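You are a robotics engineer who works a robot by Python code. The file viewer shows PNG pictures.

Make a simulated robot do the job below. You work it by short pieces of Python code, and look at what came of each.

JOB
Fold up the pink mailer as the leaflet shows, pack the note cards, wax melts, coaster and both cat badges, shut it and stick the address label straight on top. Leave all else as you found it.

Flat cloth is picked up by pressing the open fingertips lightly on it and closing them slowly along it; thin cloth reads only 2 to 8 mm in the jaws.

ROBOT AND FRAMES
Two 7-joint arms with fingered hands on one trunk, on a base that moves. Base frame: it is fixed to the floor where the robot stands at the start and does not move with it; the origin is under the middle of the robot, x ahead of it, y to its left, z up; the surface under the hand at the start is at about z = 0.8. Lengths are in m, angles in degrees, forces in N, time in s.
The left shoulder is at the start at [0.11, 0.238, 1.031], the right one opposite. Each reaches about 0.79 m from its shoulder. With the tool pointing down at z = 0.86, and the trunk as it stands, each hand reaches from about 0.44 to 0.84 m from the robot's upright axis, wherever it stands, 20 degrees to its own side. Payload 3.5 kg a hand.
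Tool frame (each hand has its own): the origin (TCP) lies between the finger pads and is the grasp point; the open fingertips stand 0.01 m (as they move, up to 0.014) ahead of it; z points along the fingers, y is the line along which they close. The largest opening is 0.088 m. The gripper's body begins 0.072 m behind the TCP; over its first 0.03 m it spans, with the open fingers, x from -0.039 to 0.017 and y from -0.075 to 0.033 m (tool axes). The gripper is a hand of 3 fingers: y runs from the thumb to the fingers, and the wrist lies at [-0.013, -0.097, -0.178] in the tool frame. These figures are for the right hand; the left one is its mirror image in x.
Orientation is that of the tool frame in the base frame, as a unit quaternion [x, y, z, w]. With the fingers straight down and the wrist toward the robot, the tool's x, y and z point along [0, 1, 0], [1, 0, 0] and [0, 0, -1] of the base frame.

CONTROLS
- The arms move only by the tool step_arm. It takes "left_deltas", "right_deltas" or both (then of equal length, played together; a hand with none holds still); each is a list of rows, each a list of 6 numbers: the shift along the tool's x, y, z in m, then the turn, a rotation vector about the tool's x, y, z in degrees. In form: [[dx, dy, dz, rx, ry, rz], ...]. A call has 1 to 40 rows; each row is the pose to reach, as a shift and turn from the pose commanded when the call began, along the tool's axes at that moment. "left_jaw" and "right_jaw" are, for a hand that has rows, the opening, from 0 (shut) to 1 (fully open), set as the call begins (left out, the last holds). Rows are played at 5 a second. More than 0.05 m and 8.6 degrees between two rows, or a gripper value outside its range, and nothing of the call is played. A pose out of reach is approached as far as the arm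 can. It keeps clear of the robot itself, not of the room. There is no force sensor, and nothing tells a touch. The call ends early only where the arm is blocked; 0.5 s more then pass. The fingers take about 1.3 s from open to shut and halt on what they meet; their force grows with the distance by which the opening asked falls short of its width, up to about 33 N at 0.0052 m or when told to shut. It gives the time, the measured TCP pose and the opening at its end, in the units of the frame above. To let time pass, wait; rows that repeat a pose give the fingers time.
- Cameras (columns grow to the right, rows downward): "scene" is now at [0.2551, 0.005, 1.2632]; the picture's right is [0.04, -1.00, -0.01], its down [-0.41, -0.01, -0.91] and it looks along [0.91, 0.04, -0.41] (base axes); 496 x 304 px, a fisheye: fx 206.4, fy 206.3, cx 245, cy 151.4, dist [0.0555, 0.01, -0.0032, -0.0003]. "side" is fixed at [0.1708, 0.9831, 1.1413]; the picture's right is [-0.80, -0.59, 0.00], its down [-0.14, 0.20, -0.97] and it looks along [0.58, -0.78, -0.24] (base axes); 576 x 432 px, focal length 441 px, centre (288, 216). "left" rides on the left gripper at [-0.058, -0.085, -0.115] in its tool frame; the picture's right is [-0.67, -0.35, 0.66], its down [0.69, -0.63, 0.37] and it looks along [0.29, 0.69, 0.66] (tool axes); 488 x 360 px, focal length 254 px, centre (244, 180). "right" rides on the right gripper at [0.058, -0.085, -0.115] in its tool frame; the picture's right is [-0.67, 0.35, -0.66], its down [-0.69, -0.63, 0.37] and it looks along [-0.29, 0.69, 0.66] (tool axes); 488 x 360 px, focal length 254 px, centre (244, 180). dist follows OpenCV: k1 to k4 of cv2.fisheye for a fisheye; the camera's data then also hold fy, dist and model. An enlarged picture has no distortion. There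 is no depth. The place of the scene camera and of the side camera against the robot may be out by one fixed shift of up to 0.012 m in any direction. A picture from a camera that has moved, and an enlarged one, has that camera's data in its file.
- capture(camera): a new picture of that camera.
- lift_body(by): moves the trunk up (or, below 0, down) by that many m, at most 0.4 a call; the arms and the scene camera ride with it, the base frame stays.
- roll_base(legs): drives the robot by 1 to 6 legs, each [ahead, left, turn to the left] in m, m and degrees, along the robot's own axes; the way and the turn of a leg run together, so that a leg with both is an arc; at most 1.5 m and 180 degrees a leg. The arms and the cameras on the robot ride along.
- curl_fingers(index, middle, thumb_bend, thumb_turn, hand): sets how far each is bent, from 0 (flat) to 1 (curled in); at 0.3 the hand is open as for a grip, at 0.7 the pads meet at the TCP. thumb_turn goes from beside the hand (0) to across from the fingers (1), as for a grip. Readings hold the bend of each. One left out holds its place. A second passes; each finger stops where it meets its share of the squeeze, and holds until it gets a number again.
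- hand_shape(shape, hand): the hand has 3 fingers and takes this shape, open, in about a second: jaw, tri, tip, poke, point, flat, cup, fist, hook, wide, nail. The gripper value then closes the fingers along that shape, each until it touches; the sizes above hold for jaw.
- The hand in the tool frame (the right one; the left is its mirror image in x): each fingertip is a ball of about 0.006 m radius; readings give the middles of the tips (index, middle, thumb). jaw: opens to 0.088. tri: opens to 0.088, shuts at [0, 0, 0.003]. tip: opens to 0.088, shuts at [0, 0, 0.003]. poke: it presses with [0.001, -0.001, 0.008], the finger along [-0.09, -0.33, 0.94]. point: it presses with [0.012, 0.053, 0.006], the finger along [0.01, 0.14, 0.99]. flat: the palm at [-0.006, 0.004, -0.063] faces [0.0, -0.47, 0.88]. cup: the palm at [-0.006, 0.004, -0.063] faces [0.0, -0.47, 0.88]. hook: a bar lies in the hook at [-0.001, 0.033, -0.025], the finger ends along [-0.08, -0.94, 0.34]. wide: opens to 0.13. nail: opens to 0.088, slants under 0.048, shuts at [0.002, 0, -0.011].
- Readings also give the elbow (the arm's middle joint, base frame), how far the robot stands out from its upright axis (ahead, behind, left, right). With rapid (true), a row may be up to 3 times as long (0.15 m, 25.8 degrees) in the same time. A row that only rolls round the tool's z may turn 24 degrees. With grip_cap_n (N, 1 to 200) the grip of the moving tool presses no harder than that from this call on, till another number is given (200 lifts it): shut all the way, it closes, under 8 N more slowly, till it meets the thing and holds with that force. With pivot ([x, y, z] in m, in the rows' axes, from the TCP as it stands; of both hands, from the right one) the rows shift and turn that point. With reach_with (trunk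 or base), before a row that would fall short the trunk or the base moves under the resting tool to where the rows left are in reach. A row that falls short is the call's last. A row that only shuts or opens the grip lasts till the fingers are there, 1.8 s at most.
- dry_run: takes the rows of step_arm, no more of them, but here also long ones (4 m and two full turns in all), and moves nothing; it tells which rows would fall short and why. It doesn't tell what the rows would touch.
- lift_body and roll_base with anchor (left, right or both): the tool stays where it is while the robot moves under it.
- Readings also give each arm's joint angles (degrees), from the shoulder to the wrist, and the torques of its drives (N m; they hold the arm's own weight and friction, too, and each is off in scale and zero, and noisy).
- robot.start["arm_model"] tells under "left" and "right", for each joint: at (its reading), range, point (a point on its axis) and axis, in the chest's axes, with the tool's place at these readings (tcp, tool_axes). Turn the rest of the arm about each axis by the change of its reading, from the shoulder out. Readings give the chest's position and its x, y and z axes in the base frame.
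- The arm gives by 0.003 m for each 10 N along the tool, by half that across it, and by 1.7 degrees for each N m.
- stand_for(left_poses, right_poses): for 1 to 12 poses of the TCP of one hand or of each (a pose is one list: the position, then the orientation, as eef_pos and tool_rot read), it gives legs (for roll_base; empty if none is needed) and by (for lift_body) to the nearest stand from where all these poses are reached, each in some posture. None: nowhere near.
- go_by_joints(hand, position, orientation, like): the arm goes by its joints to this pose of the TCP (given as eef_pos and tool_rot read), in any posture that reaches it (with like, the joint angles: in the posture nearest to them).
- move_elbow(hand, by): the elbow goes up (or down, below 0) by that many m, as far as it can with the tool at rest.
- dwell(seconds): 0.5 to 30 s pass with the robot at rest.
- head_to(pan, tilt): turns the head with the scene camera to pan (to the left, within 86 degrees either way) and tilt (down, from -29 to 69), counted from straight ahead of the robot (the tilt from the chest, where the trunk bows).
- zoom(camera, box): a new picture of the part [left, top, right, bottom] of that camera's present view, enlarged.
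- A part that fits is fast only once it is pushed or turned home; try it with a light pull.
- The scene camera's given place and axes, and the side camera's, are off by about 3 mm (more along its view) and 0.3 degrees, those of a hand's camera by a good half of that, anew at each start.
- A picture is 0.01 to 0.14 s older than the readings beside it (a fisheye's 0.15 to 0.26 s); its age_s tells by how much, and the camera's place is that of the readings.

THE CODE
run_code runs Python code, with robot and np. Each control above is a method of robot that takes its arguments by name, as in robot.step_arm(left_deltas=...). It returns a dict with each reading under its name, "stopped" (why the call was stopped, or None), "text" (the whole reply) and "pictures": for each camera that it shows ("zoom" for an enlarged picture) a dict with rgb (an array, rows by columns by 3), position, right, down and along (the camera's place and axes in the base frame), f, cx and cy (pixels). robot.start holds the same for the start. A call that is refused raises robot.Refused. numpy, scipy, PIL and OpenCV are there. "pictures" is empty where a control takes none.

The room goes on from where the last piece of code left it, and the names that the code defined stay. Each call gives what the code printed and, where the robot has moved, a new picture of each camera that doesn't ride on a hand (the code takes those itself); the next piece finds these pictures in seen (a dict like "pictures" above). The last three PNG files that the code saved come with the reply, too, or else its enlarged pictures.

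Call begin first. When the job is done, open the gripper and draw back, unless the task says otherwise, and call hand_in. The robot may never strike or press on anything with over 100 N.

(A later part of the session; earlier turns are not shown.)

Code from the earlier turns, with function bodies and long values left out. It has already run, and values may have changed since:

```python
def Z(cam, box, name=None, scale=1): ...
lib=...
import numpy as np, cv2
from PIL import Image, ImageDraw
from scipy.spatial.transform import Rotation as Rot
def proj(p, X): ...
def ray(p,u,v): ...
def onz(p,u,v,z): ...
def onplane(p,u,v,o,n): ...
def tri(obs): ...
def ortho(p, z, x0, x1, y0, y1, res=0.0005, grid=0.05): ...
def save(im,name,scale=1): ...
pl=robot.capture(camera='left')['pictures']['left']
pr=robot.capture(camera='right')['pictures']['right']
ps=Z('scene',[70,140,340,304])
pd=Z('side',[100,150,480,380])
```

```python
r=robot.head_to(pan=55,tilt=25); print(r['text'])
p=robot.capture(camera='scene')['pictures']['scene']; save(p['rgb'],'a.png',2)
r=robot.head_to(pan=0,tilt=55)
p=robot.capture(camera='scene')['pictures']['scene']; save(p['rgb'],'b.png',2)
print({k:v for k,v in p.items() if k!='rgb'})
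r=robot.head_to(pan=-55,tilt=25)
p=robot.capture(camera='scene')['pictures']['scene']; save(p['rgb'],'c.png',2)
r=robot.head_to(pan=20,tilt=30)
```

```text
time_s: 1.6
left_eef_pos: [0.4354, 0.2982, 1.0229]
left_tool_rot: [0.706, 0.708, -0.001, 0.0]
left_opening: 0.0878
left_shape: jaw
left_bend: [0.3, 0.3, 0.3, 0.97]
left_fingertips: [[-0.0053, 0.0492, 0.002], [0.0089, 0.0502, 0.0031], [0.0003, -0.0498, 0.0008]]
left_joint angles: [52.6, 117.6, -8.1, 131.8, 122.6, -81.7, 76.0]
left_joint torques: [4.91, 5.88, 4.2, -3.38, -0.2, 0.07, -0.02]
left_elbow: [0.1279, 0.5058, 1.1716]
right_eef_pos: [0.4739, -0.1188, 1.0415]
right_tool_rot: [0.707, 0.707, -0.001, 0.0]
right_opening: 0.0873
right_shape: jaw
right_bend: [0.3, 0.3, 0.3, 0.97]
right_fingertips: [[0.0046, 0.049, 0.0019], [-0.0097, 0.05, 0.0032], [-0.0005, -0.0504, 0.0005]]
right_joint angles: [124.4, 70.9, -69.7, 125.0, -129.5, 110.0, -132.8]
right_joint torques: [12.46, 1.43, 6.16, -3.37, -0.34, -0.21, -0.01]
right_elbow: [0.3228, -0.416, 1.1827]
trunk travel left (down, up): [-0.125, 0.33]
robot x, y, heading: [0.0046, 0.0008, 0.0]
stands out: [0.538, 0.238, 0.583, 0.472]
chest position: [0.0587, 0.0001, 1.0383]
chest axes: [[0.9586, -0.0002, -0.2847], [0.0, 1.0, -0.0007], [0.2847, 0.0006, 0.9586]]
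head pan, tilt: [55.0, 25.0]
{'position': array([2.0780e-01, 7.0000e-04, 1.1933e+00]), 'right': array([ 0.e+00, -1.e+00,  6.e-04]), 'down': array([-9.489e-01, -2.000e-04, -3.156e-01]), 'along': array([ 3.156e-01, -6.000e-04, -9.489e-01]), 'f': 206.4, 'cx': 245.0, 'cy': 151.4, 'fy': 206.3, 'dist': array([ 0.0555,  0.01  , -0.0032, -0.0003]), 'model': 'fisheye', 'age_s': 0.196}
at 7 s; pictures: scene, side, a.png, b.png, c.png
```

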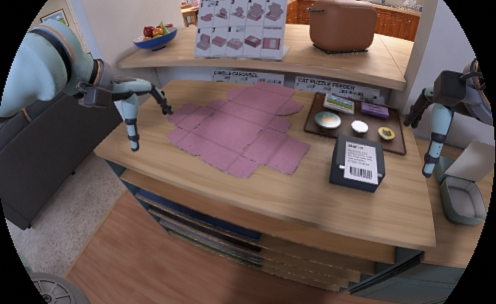

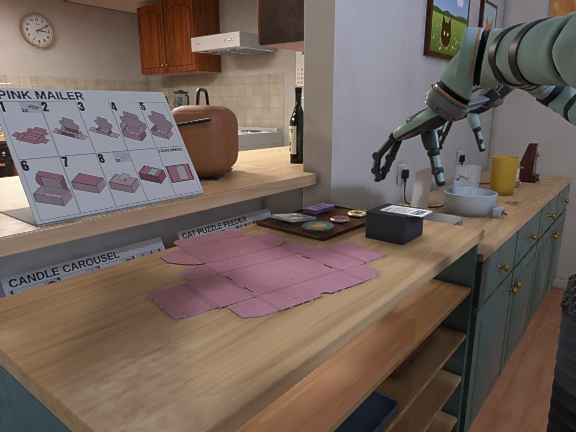

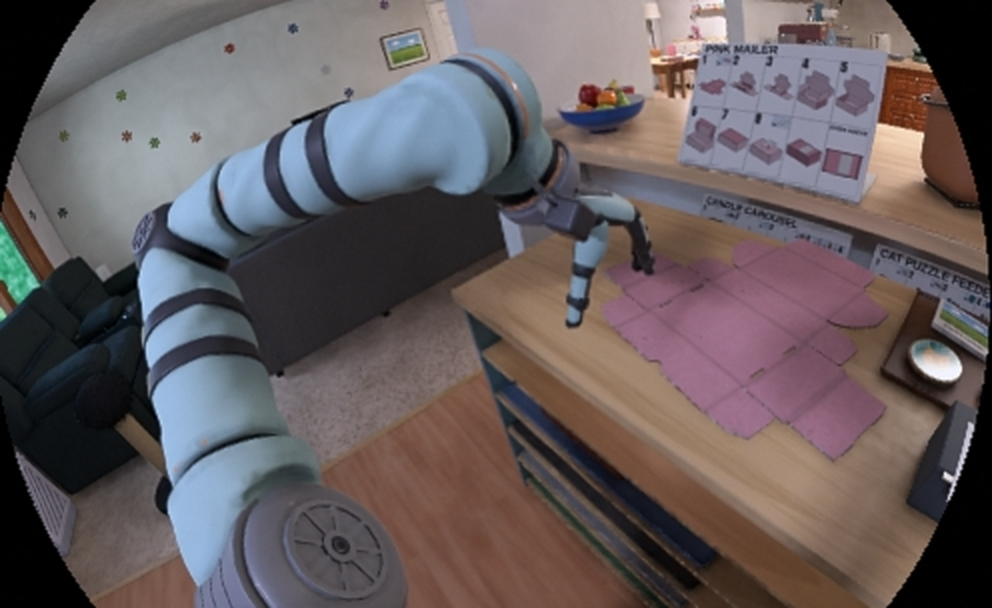

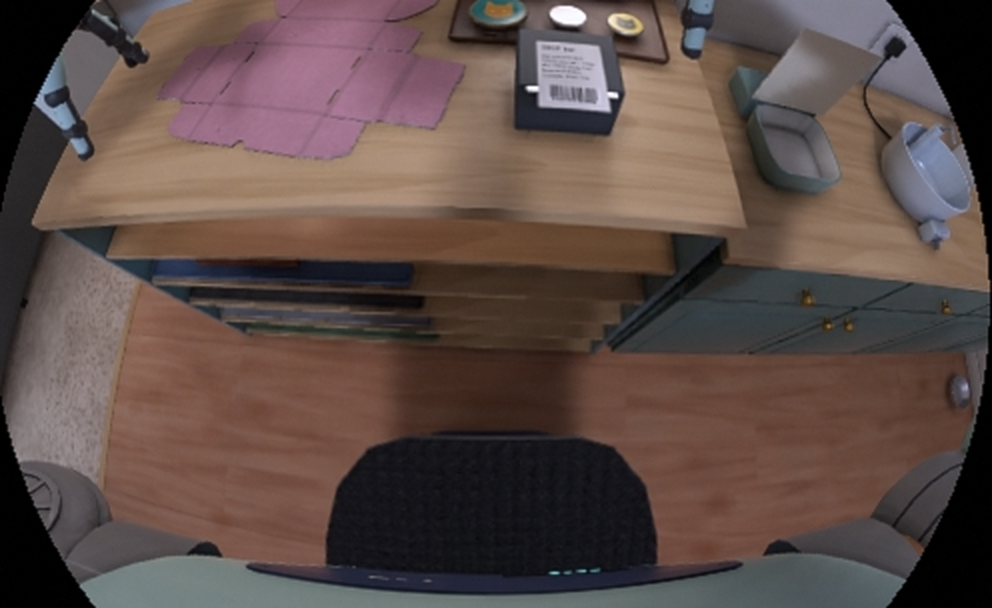

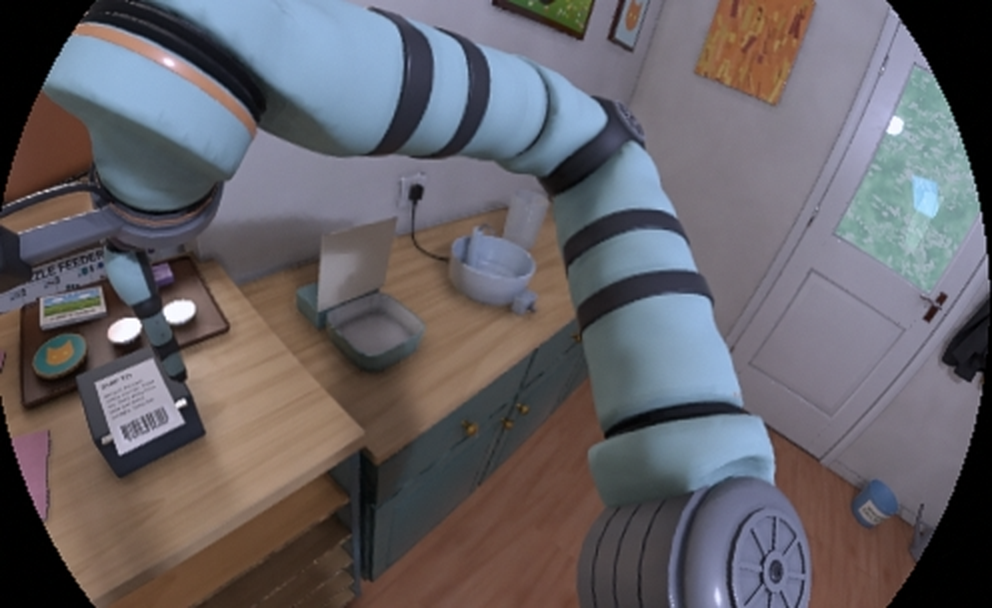

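```python
lib2 = r'''
from scipy.spatial.transform import Slerp
S={}; CMD={}
def upd(r):
    for k,v in r.items():
        if k not in('pictures',): S[k]=v
    return r
def meas(h): return np.array(S[h+'_eef_pos'],float), Rot.from_quat(S[h+'_tool_rot'])
def sync(*hs):
    for h in (hs or ('left','right')): CMD[h]=meas(h)
R0=Rot.from_matrix(np.array([[0,1,0],[1,0,0],[0,0,-1.]]).T)
def ori(yaw=0,pitch=0,roll=0):
    # yaw: heading of tool y; pitch>0: fingers lean toward tool +y (forward); roll about heading axis
    return Rot.from_euler('z',yaw,degrees=True)*Rot.from_euler('x',roll,degrees=True)*Rot.from_euler('y',-pitch,degrees=True)*R0
def rows_of(h,poses):
    p0,r0=CMD[h]; out=[]
    for p,r in poses:
        out.append(list(r0.inv().apply(np.array(p)-p0))+list((r0.inv()*r).as_rotvec(degrees=True)))
    return [[float(x) for x in row] for row in out]
def nsteps(a,b,v,w):
    return max(1,int(np.ceil(np.linalg.norm(np.array(b[0])-a[0])/v-1e-6)),int(np.ceil(np.degrees((a[1].inv()*b[1]).magnitude())/w-1e-6)))
def interp(a,b,n):
    rv=(a[1].inv()*b[1]).as_rotvec()
    return [(np.array(a[0])+(np.array(b[0])-a[0])*t, a[1]*Rot.from_rotvec(rv*t)) for t in np.arange(1,n+1)/n]
def dens(h,wps,v=0.03,w=7):
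    cur=CMD[h]; out=[]
    for wp in wps:
        wp=(np.array(wp[0],float), cur[1] if wp[1] is None else wp[1])
        out+=interp(cur,wp,nsteps(cur,wp,v,w)); cur=wp
    return out
def err(h):
    p,r=meas(h); return (p-CMD[h][0])*1000, np.degrees((CMD[h][1].inv()*r).magnitude())
def play(left=None,right=None,lj=None,rj=None,quiet=False,**kw):
    P={h:list(x) for h,x in(('left',left),('right',right)) if x is not None}
    n=max(len(x) for x in P.values())
    for h in P: P[h]+= [P[h][-1]]*(n-len(P[h]))
    for i in range(0,n,40):
        a=dict(kw)
        for h in P: a[h+'_deltas']=rows_of(h,P[h][i:i+40])
        if i==0:
            if lj is not None: a['left_jaw']=lj
            if rj is not None: a['right_jaw']=rj
        r=upd(robot.step_arm(**a))
        for h in P: CMD[h]=(np.array(P[h][i:i+40][-1][0],float),P[h][i:i+40][-1][1])
        if r['stopped']:
            print('STOPPED:',r['stopped'])
            for h in P: print(h,'err',np.round(err(h)[0],1),round(err(h)[1],1))
            sync(*P); raise RuntimeError('stopped')
    if not quiet:
        for h in P: print(h,np.round(meas(h)[0],4),'err mm',np.round(err(h)[0],1),'deg %.1f'%err(h)[1],'open',S[h+'_opening'])
    return r
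def go(h,*wps,v=0.03,w=7,jaw=None,hold=0,**kw):
    ps=dens(h,wps,v,w); ps+=[ps[-1]]*hold
    return play(**{h:ps,('lj' if h=='left' else 'rj'):jaw},**kw)
def rel(h,d,**kw): return go(h,(CMD[h][0]+np.array(d,float),None),**kw)
def jaw(h,j,n=4,**kw): return play(**{h:[CMD[h]]*n,('lj' if h=='left' else 'rj'):j},**kw)
def dry(h,*wps):
    r=robot.dry_run(**{h+'_deltas':rows_of(h,[(np.array(p,float),q) for p,q in wps])}); print(r['text']); return r
def tips(h):
    p,r=meas(h); return p+r.apply(np.array(S[h+'_fingertips']))
def cap(c,name=None,scale=2):
    p=robot.capture(camera=c)['pictures'][c]
    if name: save(p['rgb'],name,scale)
    return p
def ZA(cam,X,half,name=None,scale=2):
    p=cap(cam); uv=proj(p,X); d=np.linalg.norm(np.array(X)-p['position']); hp=half/d*p['f']
    H,W=p['rgb'].shape[:2]
    ar=1.0 if cam=='scene' else H/W
    box=[max(0,uv[0]-hp),max(0,uv[1]-hp*ar),min(W,uv[0]+hp),min(H,uv[1]+hp*ar)]
    return Z(cam,[int(round(b)) for b in box],name,scale)
def base(legs,**kw):
    r=upd(robot.roll_base(legs=legs,**kw)); print(r['stopped'],S['robot x, y, heading']); sync(); return r
def shape(h,s): return upd(robot.hand_shape(shape=s,hand=h))
def curl(h,**kw): return upd(robot.curl_fingers(hand=h,**kw))
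def head(p,t): return upd(robot.head_to(pan=p,tilt=t))
def wait(t=0.5): return upd(robot.dwell(seconds=t))
'''
open('lib2.py','w').write(lib2); exec(lib2)
wait(); sync()
base([[0,0.28,0]])
head(0,25)
print(S['text'])
```

```text
None [0.0005, 0.2787, 0.1]
time_s: 11.0
left_eef_pos: [0.4342, 0.5763, 1.0236]
left_tool_rot: [0.706, 0.709, -0.002, 0.0]
left_opening: 0.0878
left_shape: jaw
left_bend: [0.3, 0.3, 0.3, 0.97]
left_fingertips: [[-0.0053, 0.0492, 0.002], [0.0089, 0.0502, 0.0031], [0.0003, -0.0498, 0.0008]]
left_joint angles: [52.6, 117.6, -8.1, 131.8, 122.6, -81.7, 76.0]
left_joint torques: [4.67, 6.04, 4.43, -3.1, -0.22, 0.02, -0.01]
left_elbow: [0.127, 0.7801, 1.1704]
right_eef_pos: [0.4756, 0.1599, 1.0415]
right_tool_rot: [0.706, 0.709, -0.001, 0.0]
right_opening: 0.0874
right_shape: jaw
right_bend: [0.3, 0.3, 0.3, 0.97]
right_fingertips: [[0.0046, 0.049, 0.0019], [-0.0097, 0.05, 0.0032], [-0.0005, -0.0504, 0.0005]]
right_joint angles: [124.3, 70.9, -69.7, 125.0, -129.5, 109.9, -132.8]
right_joint torques: [12.64, 1.47, 6.2, -3.47, -0.3, -0.21, 0.0]
right_elbow: [0.3252, -0.1312, 1.1823]
trunk travel left (down, up): [-0.125, 0.33]
robot x, y, heading: [0.0005, 0.2785, 0.1]
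stands out: [0.539, 0.238, 0.583, 0.472]
chest position: [0.0584, 0.2779, 1.0381]
chest axes: [[0.9586, 0.0035, -0.2848], [-0.0038, 1.0, -0.0006], [0.2847, 0.0017, 0.9586]]
head pan, tilt: [0.0, 25.0]
at 11 s; pictures: scene, side
```

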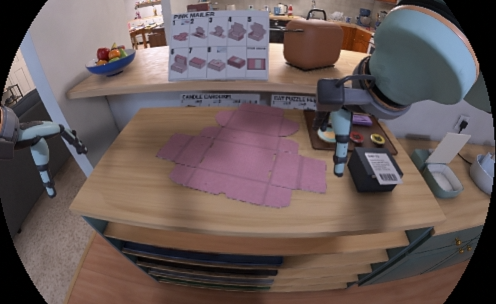

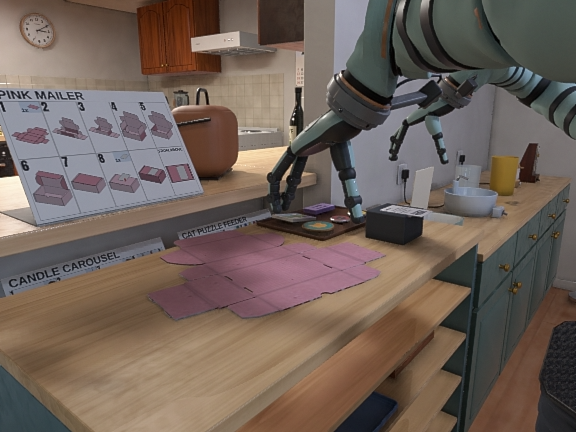

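```python
def tile(ims,cols,name,scale=1):
    h=max(i.shape[0] for i in ims); w=max(i.shape[1] for i in ims)
    rows=int(np.ceil(len(ims)/cols)); T=np.zeros((rows*h,cols*w,3),np.uint8)
    for k,i in enumerate(ims): T[k//cols*h:k//cols*h+i.shape[0],k%cols*w:k%cols*w+i.shape[1]]=i
    save(T,name,scale)
# turn the left hand so the side camera sees it in profile
go('left',([0.52,0.52,1.0],ori(20)))
ims=[]
def look(lbl,half=0.11):
    p,r=meas('left'); im=ZA('side',p+r.apply([0,0,-0.045]),half)['rgb'].copy(); cv2.putText(im,lbl,(5,20),0,0.7,(255,255,0),2); ims.append(im)
    print(lbl,S['left_opening'],S['left_bend'],S['left_fingertips'])
look('jaw1')
jaw('left',0,quiet=True); look('jaw0')
shape('left','nail'); look('nail1')
jaw('left',0.5,quiet=True); look('nail.5')
jaw('left',0.3,quiet=True); look('nail.3')
jaw('left',0.,quiet=True); look('nail0')
tile(ims,3,'a.png'); ims=[]
for s in ['poke','point','flat','hook','wide','tip']:
    shape('left',s); look(s,0.13)
tile(ims,3,'b.png')
```

```text
left [0.5167 0.5212 1.002 ] err mm [-3.3  1.2  2. ] deg 0.3 open 0.0878
jaw1 0.0878 [0.3, 0.3, 0.3, 0.97] [[-0.0053, 0.0492, 0.002], [0.0089, 0.0502, 0.0031], [0.0003, -0.0498, 0.0008]]
jaw0 0.0 [0.73, 0.72, 0.74, 1.0] [[-0.004, -0.0038, 0.0008], [0.009, -0.0003, 0.0014], [0.0014, 0.0002, 0.0001]]
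nail1 0.0778 [0.33, 0.91, 0.34, 1.0] [[-0.0009, 0.0468, 0.0034], [0.0073, -0.0038, -0.0373], [0.0028, -0.0441, 0.003]]
nail.5 0.0434 [0.58, 0.93, 0.38, 1.0] [[-0.0013, 0.0268, -0.0112], [0.0082, -0.0025, -0.0387], [-0.0003, -0.0287, -0.0112]]
nail.3 0.0266 [0.7, 0.93, 0.5, 1.0] [[-0.0003, 0.019, -0.0105], [0.0081, -0.0028, -0.0399], [0.0001, -0.0197, -0.011]]
nail0 0.0003 [0.76, 0.97, 0.56, 1.0] [[-0.0047, 0.0024, -0.0105], [0.0064, -0.0034, -0.0451], [-0.002, -0.0046, -0.0124]]
poke 0.0003 [0.7, 0.9, 1.0, 0.92] [[-0.0005, 0.0024, 0.0026], [0.0088, -0.0032, -0.0353], [-0.0097, 0.0039, -0.0329]]
point 0.0003 [0.25, 0.98, 0.99, 0.64] [[-0.0119, 0.0564, -0.0019], [0.0086, -0.0062, -0.0455], [-0.0152, 0.0277, -0.0215]]
flat 0.0806 [0.01, 0.03, 0.33, 0.14] [[-0.0096, 0.0798, -0.0201], [0.0086, 0.0864, -0.0121], [-0.0348, 0.0474, -0.0388]]
hook 0.0401 [0.55, 0.48, 0.75, 0.15] [[-0.0069, 0.0309, -0.012], [0.0087, 0.0343, -0.0068], [-0.0403, 0.0419, -0.0367]]
wide 0.1084 [0.16, 0.17, 0.0, 0.78] [[-0.0047, 0.0683, -0.0108], [0.0091, 0.0683, -0.0094], [-0.0056, -0.0642, -0.0087]]
tip 0.0757 [0.31, 0.9, 0.37, 0.99] [[-0.0011, 0.0498, 0.0008], [0.0072, -0.0026, -0.0363], [-0.0001, -0.0508, 0.0008]]
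at 32 s; pictures: scene, side, a.png, b.png
```

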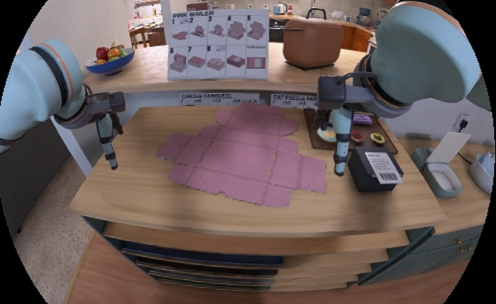

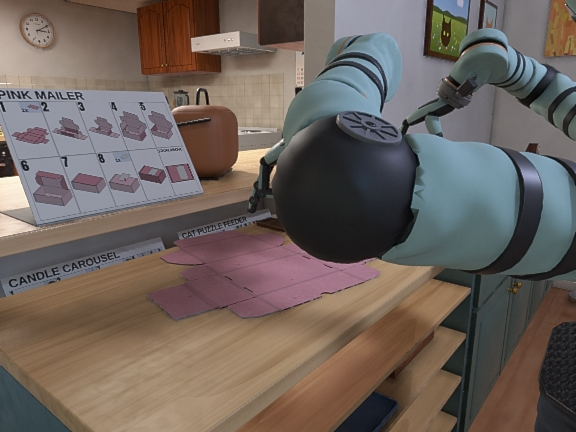

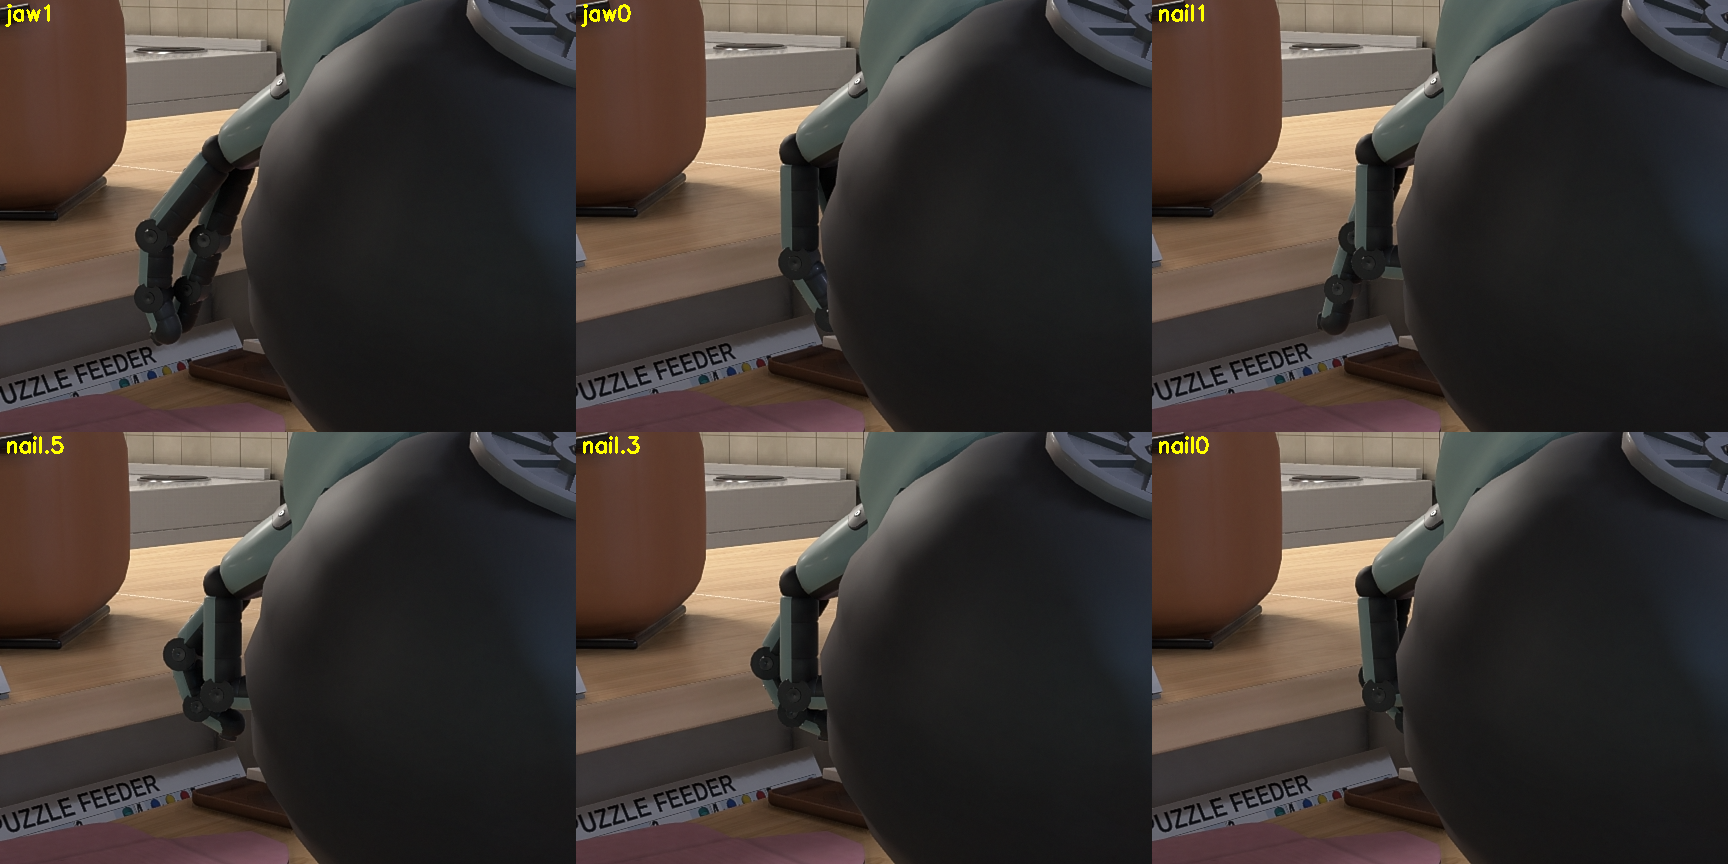

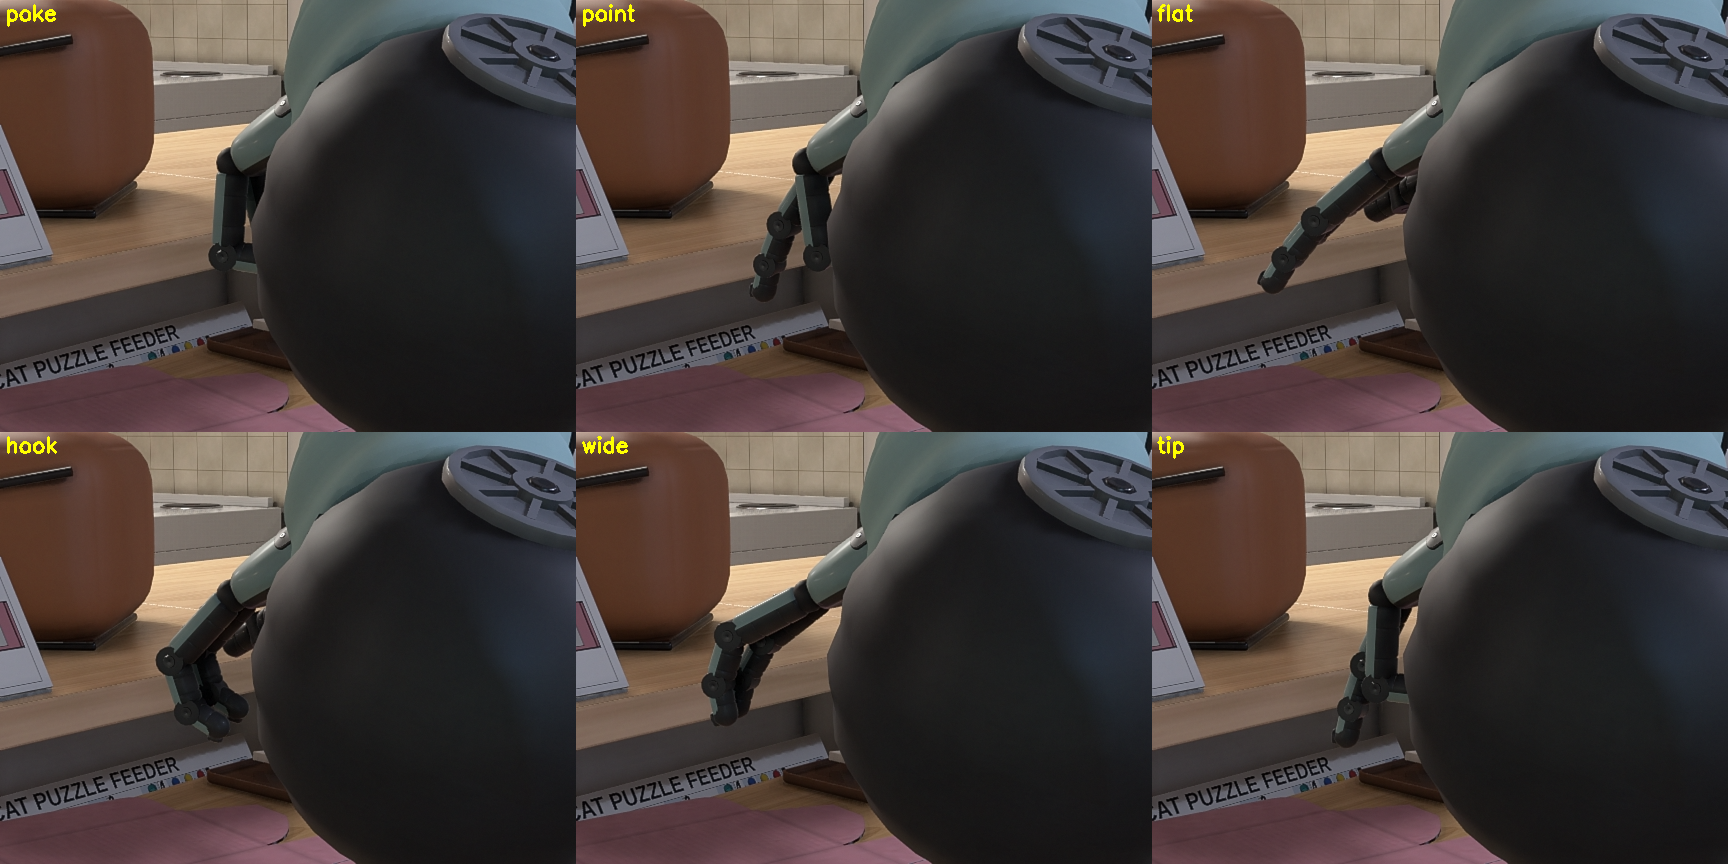

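```python
shape('left','jaw')
go('right',([0.47,0.05,1.04],ori(0)))
dry('left',([0.5,0.36,1.0],ori(-90)))
go('left',([0.5,0.36,1.0],ori(-90)))
for i in range(6):
    rel('left',[0,0,0.01*(-1)**i]); print(S['robot x, y, heading'],S['chest position'])
ims=[]
def look(lbl,half=0.10):
    p,r=meas('left'); im=ZA('scene',p+r.apply([0,0,-0.04]),half)['rgb'].copy(); cv2.putText(im,lbl,(5,20),0,0.7,(255,255,0),2); ims.append(im)
    print(lbl,S['left_opening'],S['left_bend'],S['left_fingertips'])
look('jaw1')
jaw('left',0.05,quiet=True); look('jaw0')
shape('left','nail'); 
jaw('left',0.5,quiet=True); look('nail.5')
jaw('left',0.25,quiet=True); look('nail.25')
shape('left','poke'); look('poke')
shape('left','point'); look('point')
tile(ims,3,'a.png')
```

```text
right [0.4676 0.0489 1.0398] err mm [-2.4 -1.1 -0.2] deg 0.3 open 0.0874
every row is in reach
left fingertips at the last pose, as now bent (base frame): [[0.494, 0.311, 0.999], [0.508, 0.311, 0.998], [0.499, 0.411, 1.0]]
left [0.4996 0.3606 1.0017] err mm [-0.4  0.6  1.7] deg 0.2 open 0.0785
left [0.4995 0.361  1.0106] err mm [-0.5  1.   0.6] deg 0.3 open 0.0785
[0.0005, 0.2786, 0.1] [0.0588, 0.2766, 1.0372]
left [0.4984 0.3592 1.0019] err mm [-1.6 -0.8  1.9] deg 0.3 open 0.0785
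[0.0005, 0.2786, 0.1] [0.0592, 0.2766, 1.037]
left [0.4987 0.3602 1.0118] err mm [-1.3  0.2  1.8] deg 0.3 open 0.0785
[0.0005, 0.2786, 0.1] [0.0589, 0.2765, 1.037]
left [0.4989 0.3601 1.0022] err mm [-1.1  0.1  2.2] deg 0.3 open 0.0785
[0.0005, 0.2786, 0.1] [0.0591, 0.2767, 1.037]
left [0.4989 0.3601 1.0111] err mm [-1.1  0.1  1.1] deg 0.3 open 0.0785
[0.0005, 0.2786, 0.1] [0.0589, 0.2765, 1.037]
left [0.4998 0.3614 1.0025] err mm [-0.2  1.4  2.5] deg 0.3 open 0.0785
[0.0005, 0.2786, 0.1] [0.0591, 0.2767, 1.037]
jaw1 0.0785 [0.31, 0.3, 0.36, 0.97] [[-0.0045, 0.0489, 0.0016], [0.0088, 0.0496, 0.0026], [0.0003, -0.0497, 0.0012]]
jaw0 0.005 [0.67, 0.68, 0.67, 1.0] [[-0.0069, 0.0084, 0.004], [0.0089, 0.0081, 0.003], [0.0001, -0.0088, 0.0022]]
nail.5 0.0432 [0.58, 0.93, 0.38, 1.0] [[-0.0001, 0.0277, -0.0114], [0.0074, -0.0032, -0.0408], [-0.0007, -0.0286, -0.0104]]
nail.25 0.0226 [0.71, 0.93, 0.5, 1.0] [[-0.0023, 0.0172, -0.0105], [0.0074, -0.0032, -0.0408], [-0.0024, -0.0177, -0.012]]
poke 0.0 [0.69, 0.9, 1.0, 0.92] [[-0.0004, 0.0043, 0.0039], [0.0087, -0.0019, -0.0353], [-0.0102, 0.0022, -0.0324]]
point 0.0 [0.28, 0.98, 0.99, 0.6] [[-0.0113, 0.0503, 0.0024], [0.0078, -0.0072, -0.046], [-0.0147, 0.0275, -0.0236]]
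at 56 s; pictures: scene, side, a.png
```

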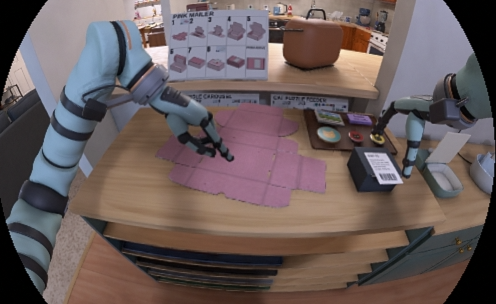

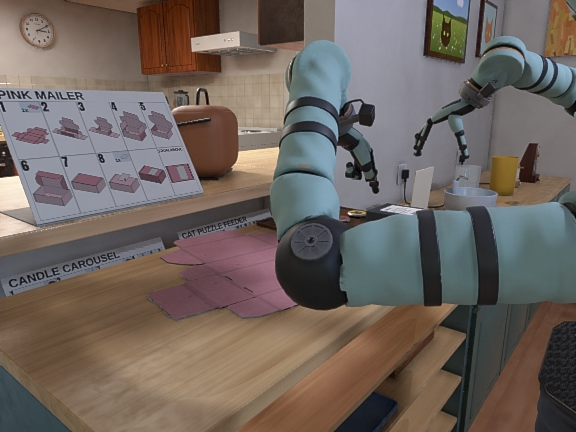

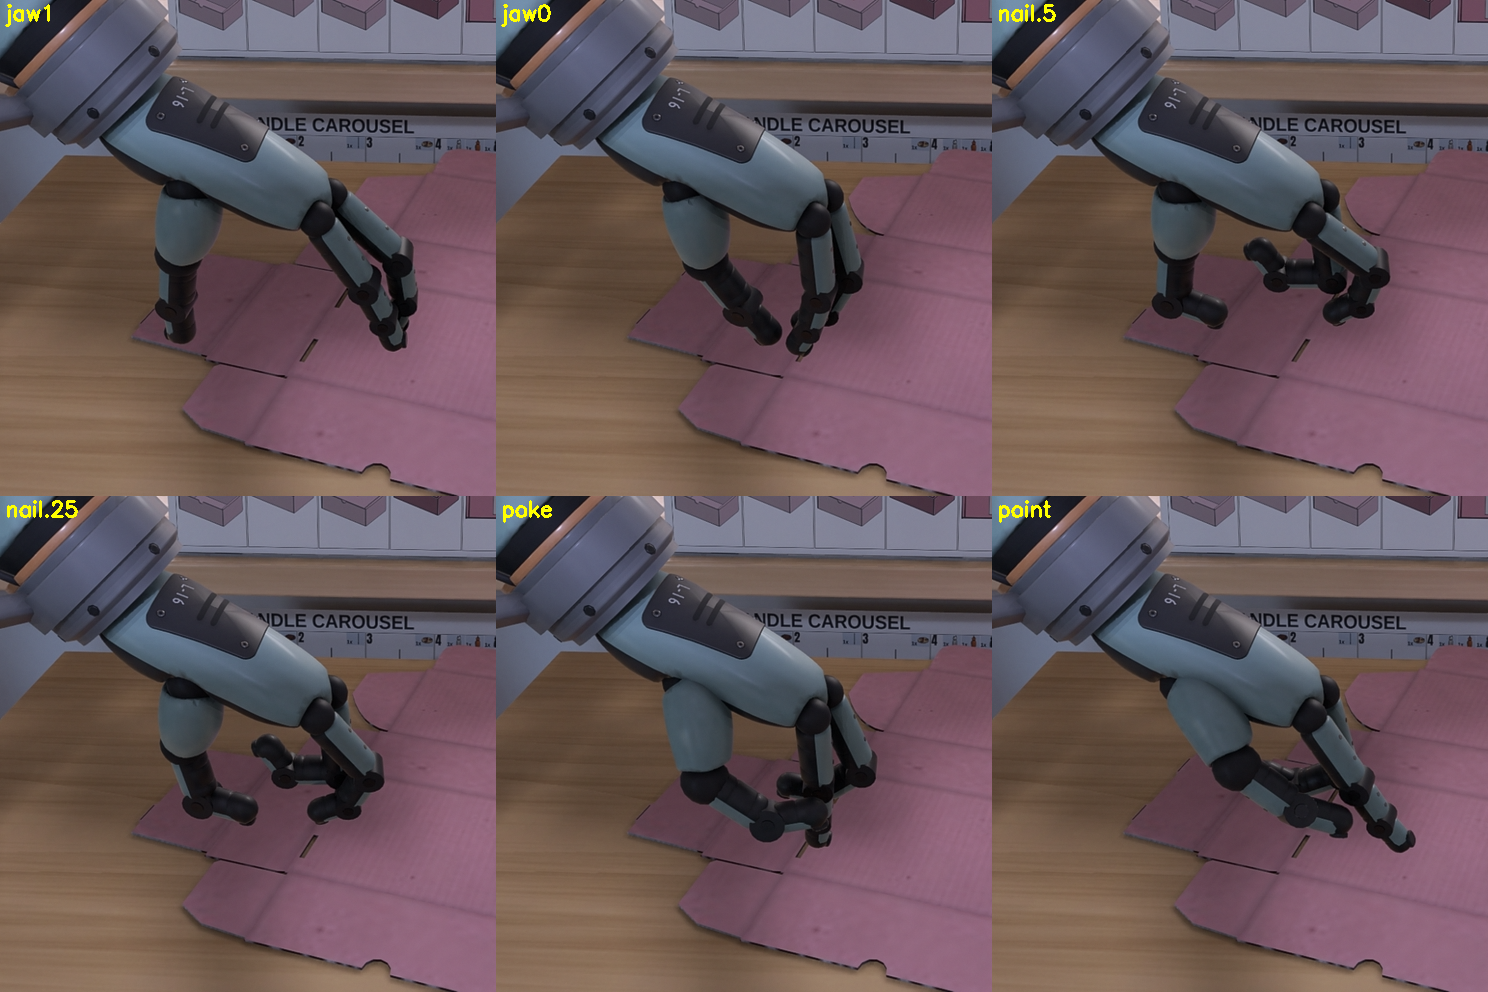

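```python
shape('left','jaw')
go('left',([0.55,0.58,0.90],ori(-45)),jaw=0.7)
go('left',([0.55,0.58,0.818],None),v=0.015)
for z in np.arange(0.816,0.8015,-0.001):
    go('left',([0.55,0.58,z],None),hold=1,quiet=True)
    print('%.4f'%z,np.round(err('left')[0],1),S['left_fingertips'],S['left_joint torques'])
    t=np.array(S['left_fingertips'])
    if z>0.8155: t0=t
    if np.abs(t-t0).max()>0.003 or err('left')[0][2]>4: break
print(tips('left'))
```

```text
left [0.5494 0.5804 0.901 ] err mm [-0.6  0.4  1. ] deg 0.1 open 0.065
left [0.549  0.5805 0.819 ] err mm [-1.   0.5  1. ] deg 0.1 open 0.065
0.8160 [-0.9  1.4  2.4] [[-0.0046, 0.0372, 0.0043], [0.0089, 0.0366, 0.0031], [0.0006, -0.0376, 0.0033]] [9.13, 6.9, 4.03, 2.45, 0.12, 0.28, -0.05]
0.8150 [-0.7  0.   1.3] [[-0.0046, 0.0372, 0.0043], [0.0089, 0.0366, 0.0031], [0.0006, -0.0376, 0.0033]] [9.16, 6.52, 3.84, 2.4, 0.12, 0.26, 0.0]
0.8140 [-1.   1.7  2.6] [[-0.0046, 0.0372, 0.0043], [0.0089, 0.0366, 0.0031], [0.0006, -0.0376, 0.0033]] [8.97, 6.87, 4.06, 2.59, 0.08, 0.33, -0.07]
0.8130 [-0.4  0.7  1.7] [[-0.0046, 0.0372, 0.0043], [0.0089, 0.0366, 0.0031], [0.0006, -0.0376, 0.0033]] [8.92, 6.73, 3.97, 2.45, 0.13, 0.29, -0.01]
0.8120 [-0.4  2.1  0.8] [[-0.0046, 0.0372, 0.0043], [0.0089, 0.0366, 0.0031], [0.0006, -0.0376, 0.0033]] [9.14, 7.01, 4.03, 2.44, 0.18, 0.27, -0.04]
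0.8110 [-1.4  0.8  0.9] [[-0.0046, 0.0372, 0.0043], [0.0089, 0.0366, 0.0031], [0.0006, -0.0376, 0.0033]] [9.0, 7.67, 4.12, 2.64, 0.18, 0.26, -0.02]
0.8100 [-1.6  0.4  2.3] [[-0.0046, 0.0372, 0.0043], [0.0089, 0.0366, 0.0031], [0.0006, -0.0376, 0.0033]] [8.88, 7.12, 4.0, 2.98, 0.18, 0.27, -0.01]
0.8090 [-1.8  1.2  0.6] [[-0.0046, 0.0372, 0.0043], [0.0089, 0.0366, 0.0031], [0.0006, -0.0376, 0.0033]] [8.85, 6.79, 3.91, 2.42, 0.13, 0.31, -0.07]
0.8080 [-2.  -0.3  2. ] [[-0.0046, 0.0372, 0.0043], [0.0089, 0.0366, 0.0031], [0.0006, -0.0376, 0.0033]] [7.82, 6.26, 3.25, 2.04, 0.06, 0.1, -0.06]
0.8070 [-2.1 -0.6  2.7] [[-0.0049, 0.0245, 0.0023], [0.0094, 0.0291, 0.003], [-0.0011, -0.0173, 0.0015]] [7.51, 6.81, 3.56, 1.61, -0.12, -0.18, -0.08]
[[0.56177377 0.55861965 0.80740971]
 [0.57513597 0.56548569 0.80673965]
 [0.53488638 0.59084987 0.80818473]]
at 67 s; pictures: scene, side
```

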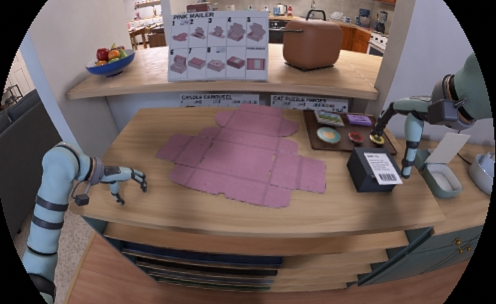

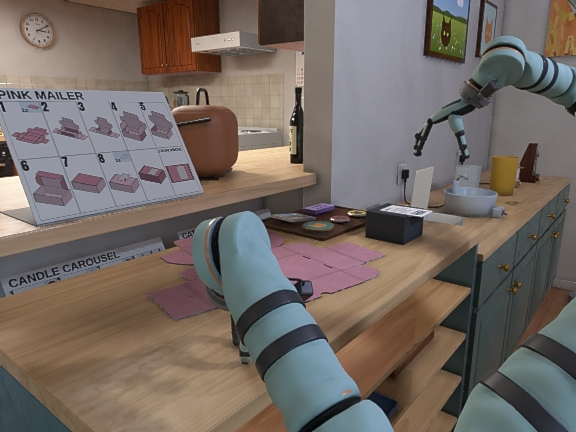

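```python
print(S['text'])
p1=ZA('scene',[0.55,0.58,0.84],0.09)
p2=cap('left')
wait(1); print(S['left_fingertips'],S['left_opening'],S['left_joint torques'])
rel('left',[0,0,0.01],hold=2); print(S['left_fingertips'],S['left_opening'],S['left_joint torques'])
p3=ZA('scene',[0.55,0.58,0.84],0.09)
p4=cap('left')
tile([p1['rgb'],p2['rgb'],p3['rgb'],p4['rgb']],2,'a.png')
```

```text
time_s: 67.4
left_eef_pos: [0.5479, 0.5794, 0.8097]
left_tool_rot: [0.924, 0.383, 0.001, 0.0]
left_opening: 0.0384
left_shape: jaw
left_bend: [0.53, 0.49, 0.58, 1.0]
left_fingertips: [[-0.0049, 0.0245, 0.0023], [0.0094, 0.0291, 0.003], [-0.0011, -0.0173, 0.0015]]
left_joint angles: [38.1, 46.6, 5.5, 103.8, 101.1, -108.1, 12.7]
left_joint torques: [7.51, 6.81, 3.56, 1.61, -0.12, -0.18, -0.08]
left_elbow: [0.2419, 0.7142, 0.8489]
right_eef_pos: [0.4652, 0.049, 1.04]
right_tool_rot: [0.706, 0.709, -0.001, 0.0]
right_opening: 0.0874
right_shape: jaw
right_bend: [0.3, 0.3, 0.3, 0.97]
right_fingertips: [[0.0046, 0.049, 0.0019], [-0.0097, 0.05, 0.0032], [-0.0005, -0.0504, 0.0005]]
right_joint angles: [117.5, 93.7, -66.2, 130.1, -121.4, 101.0, -145.5]
right_joint torques: [9.35, 0.41, 5.97, -3.69, -0.32, -0.25, -0.01]
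right_elbow: [0.2342, -0.2105, 1.162]
left joints allow a turn about the tool's z of: [90.0, -90.0]
trunk travel left (down, up): [-0.125, 0.33]
robot x, y, heading: [0.0005, 0.2786, 0.1]
stands out: [0.603, 0.238, 0.511, 0.555]
chest position: [0.0592, 0.2764, 1.0395]
chest axes: [[0.9588, 0.0037, -0.284], [-0.0038, 1.0, 0.0001], [0.284, 0.0009, 0.9588]]
head pan, tilt: [0.0, 25.0]
[[-0.0055, 0.037, 0.004], [0.009, 0.0359, 0.0028], [-0.0002, -0.0368, 0.0027]] 0.0608 [7.73, 5.87, 2.66, 1.99, 0.03, 0.02, -0.04]
left [0.549  0.5783 0.8183] err mm [-1.  -1.7  1.3] deg 0.2 open 0.0615
[[-0.0055, 0.037, 0.004], [0.0096, 0.037, 0.0037], [-0.0002, -0.0368, 0.0027]] 0.0615 [9.71, 7.34, 3.7, 2.4, 0.13, 0.26, -0.03]
at 70 s; pictures: scene, side, a.png
```

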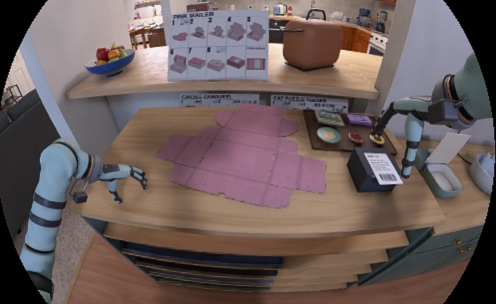

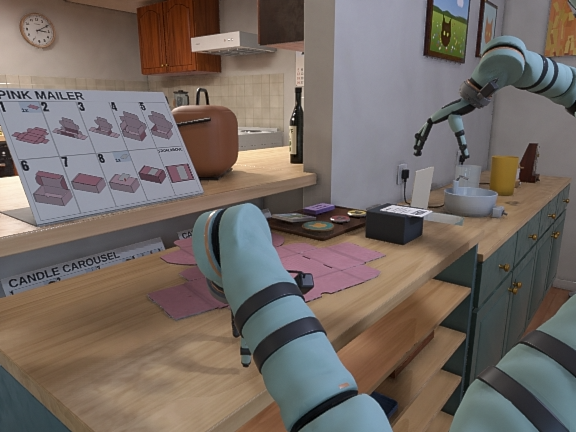

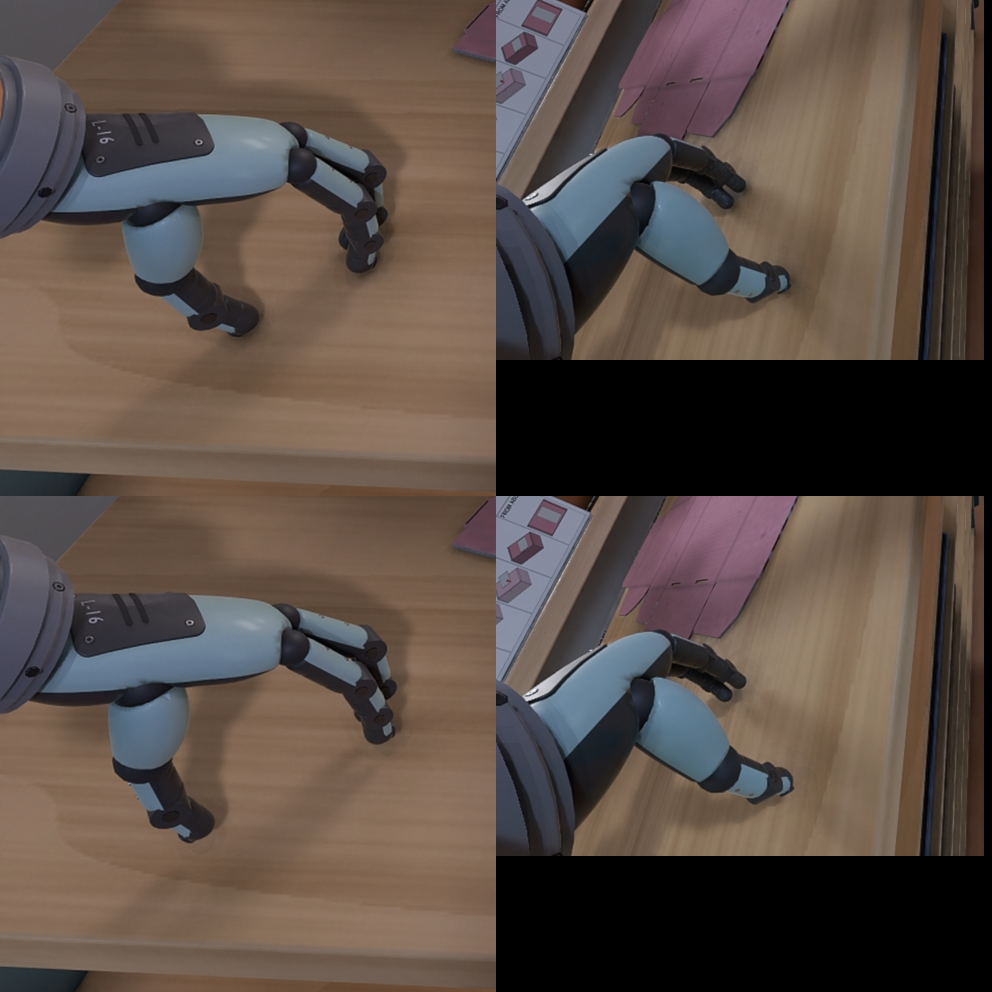

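```python
V=[]
go('left',([0.55,0.58,0.95],ori(-45)))
head(0,30)
V.append(('scene',ZA('scene',[0.72,0.29,0.8],0.33)))
V.append(('scene',ZA('scene',[0.66,0.18,0.8],0.17)))
V.append(('scene',ZA('scene',[0.72,0.42,0.8],0.17)))
for pos,o in [([0.52,0.45,0.95],ori(-10,-10)),([0.62,0.50,0.95],ori(-60,-10)),([0.70,0.5,0.95],ori(-100,-10))]:
    go('left',(pos,o),hold=2); V.append(('left',cap('left')))
go('left',([0.55,0.62,1.0],ori(-45)))
for pos,o in [([0.50,0.15,0.97],ori(10,-10)),([0.58,0.10,0.97],ori(60,-10)),([0.66,0.1,0.97],ori(100,-10))]:
    go('right',(pos,o),hold=2); V.append(('right',cap('right')))
go('right',([0.52,0.05,1.0],ori(30)))
V.append(('side',ZA('side',[0.72,0.29,0.8],0.33)))
tile([ortho(p,0.802,0.5,0.95,0.0,0.6,0.0012,0.1) for c,p in V],4,'a.png')
```

```text
left [0.547  0.5808 0.9515] err mm [-3.   0.8  1.5] deg 0.2 open 0.0614
left [0.5185 0.4512 0.9514] err mm [-1.5  1.2  1.4] deg 0.2 open 0.0614
left [0.6195 0.5018 0.9507] err mm [-0.5  1.8  0.7] deg 0.3 open 0.0614
left [0.686  0.5038 0.9521] err mm [-14.    3.8   2.1] deg 7.1 open 0.0614
left [0.5196 0.6006 1.0028] err mm [-30.4 -19.4   2.8] deg 7.4 open 0.0612
right [0.4956 0.1499 0.9703] err mm [-4.4 -0.1  0.3] deg 0.2 open 0.0874
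right [0.5351 0.1249 0.9698] err mm [-44.9  24.9  -0.2] deg 26.1 open 0.0874
right [0.5362 0.1244 0.9706] err mm [-123.8   24.4    0.6] deg 65.9 open 0.0874
right [0.4337 0.231  0.999 ] err mm [-86.3 181.   -1. ] deg 65.9 open 0.0874
at 90 s; pictures: scene, side, a.png
```

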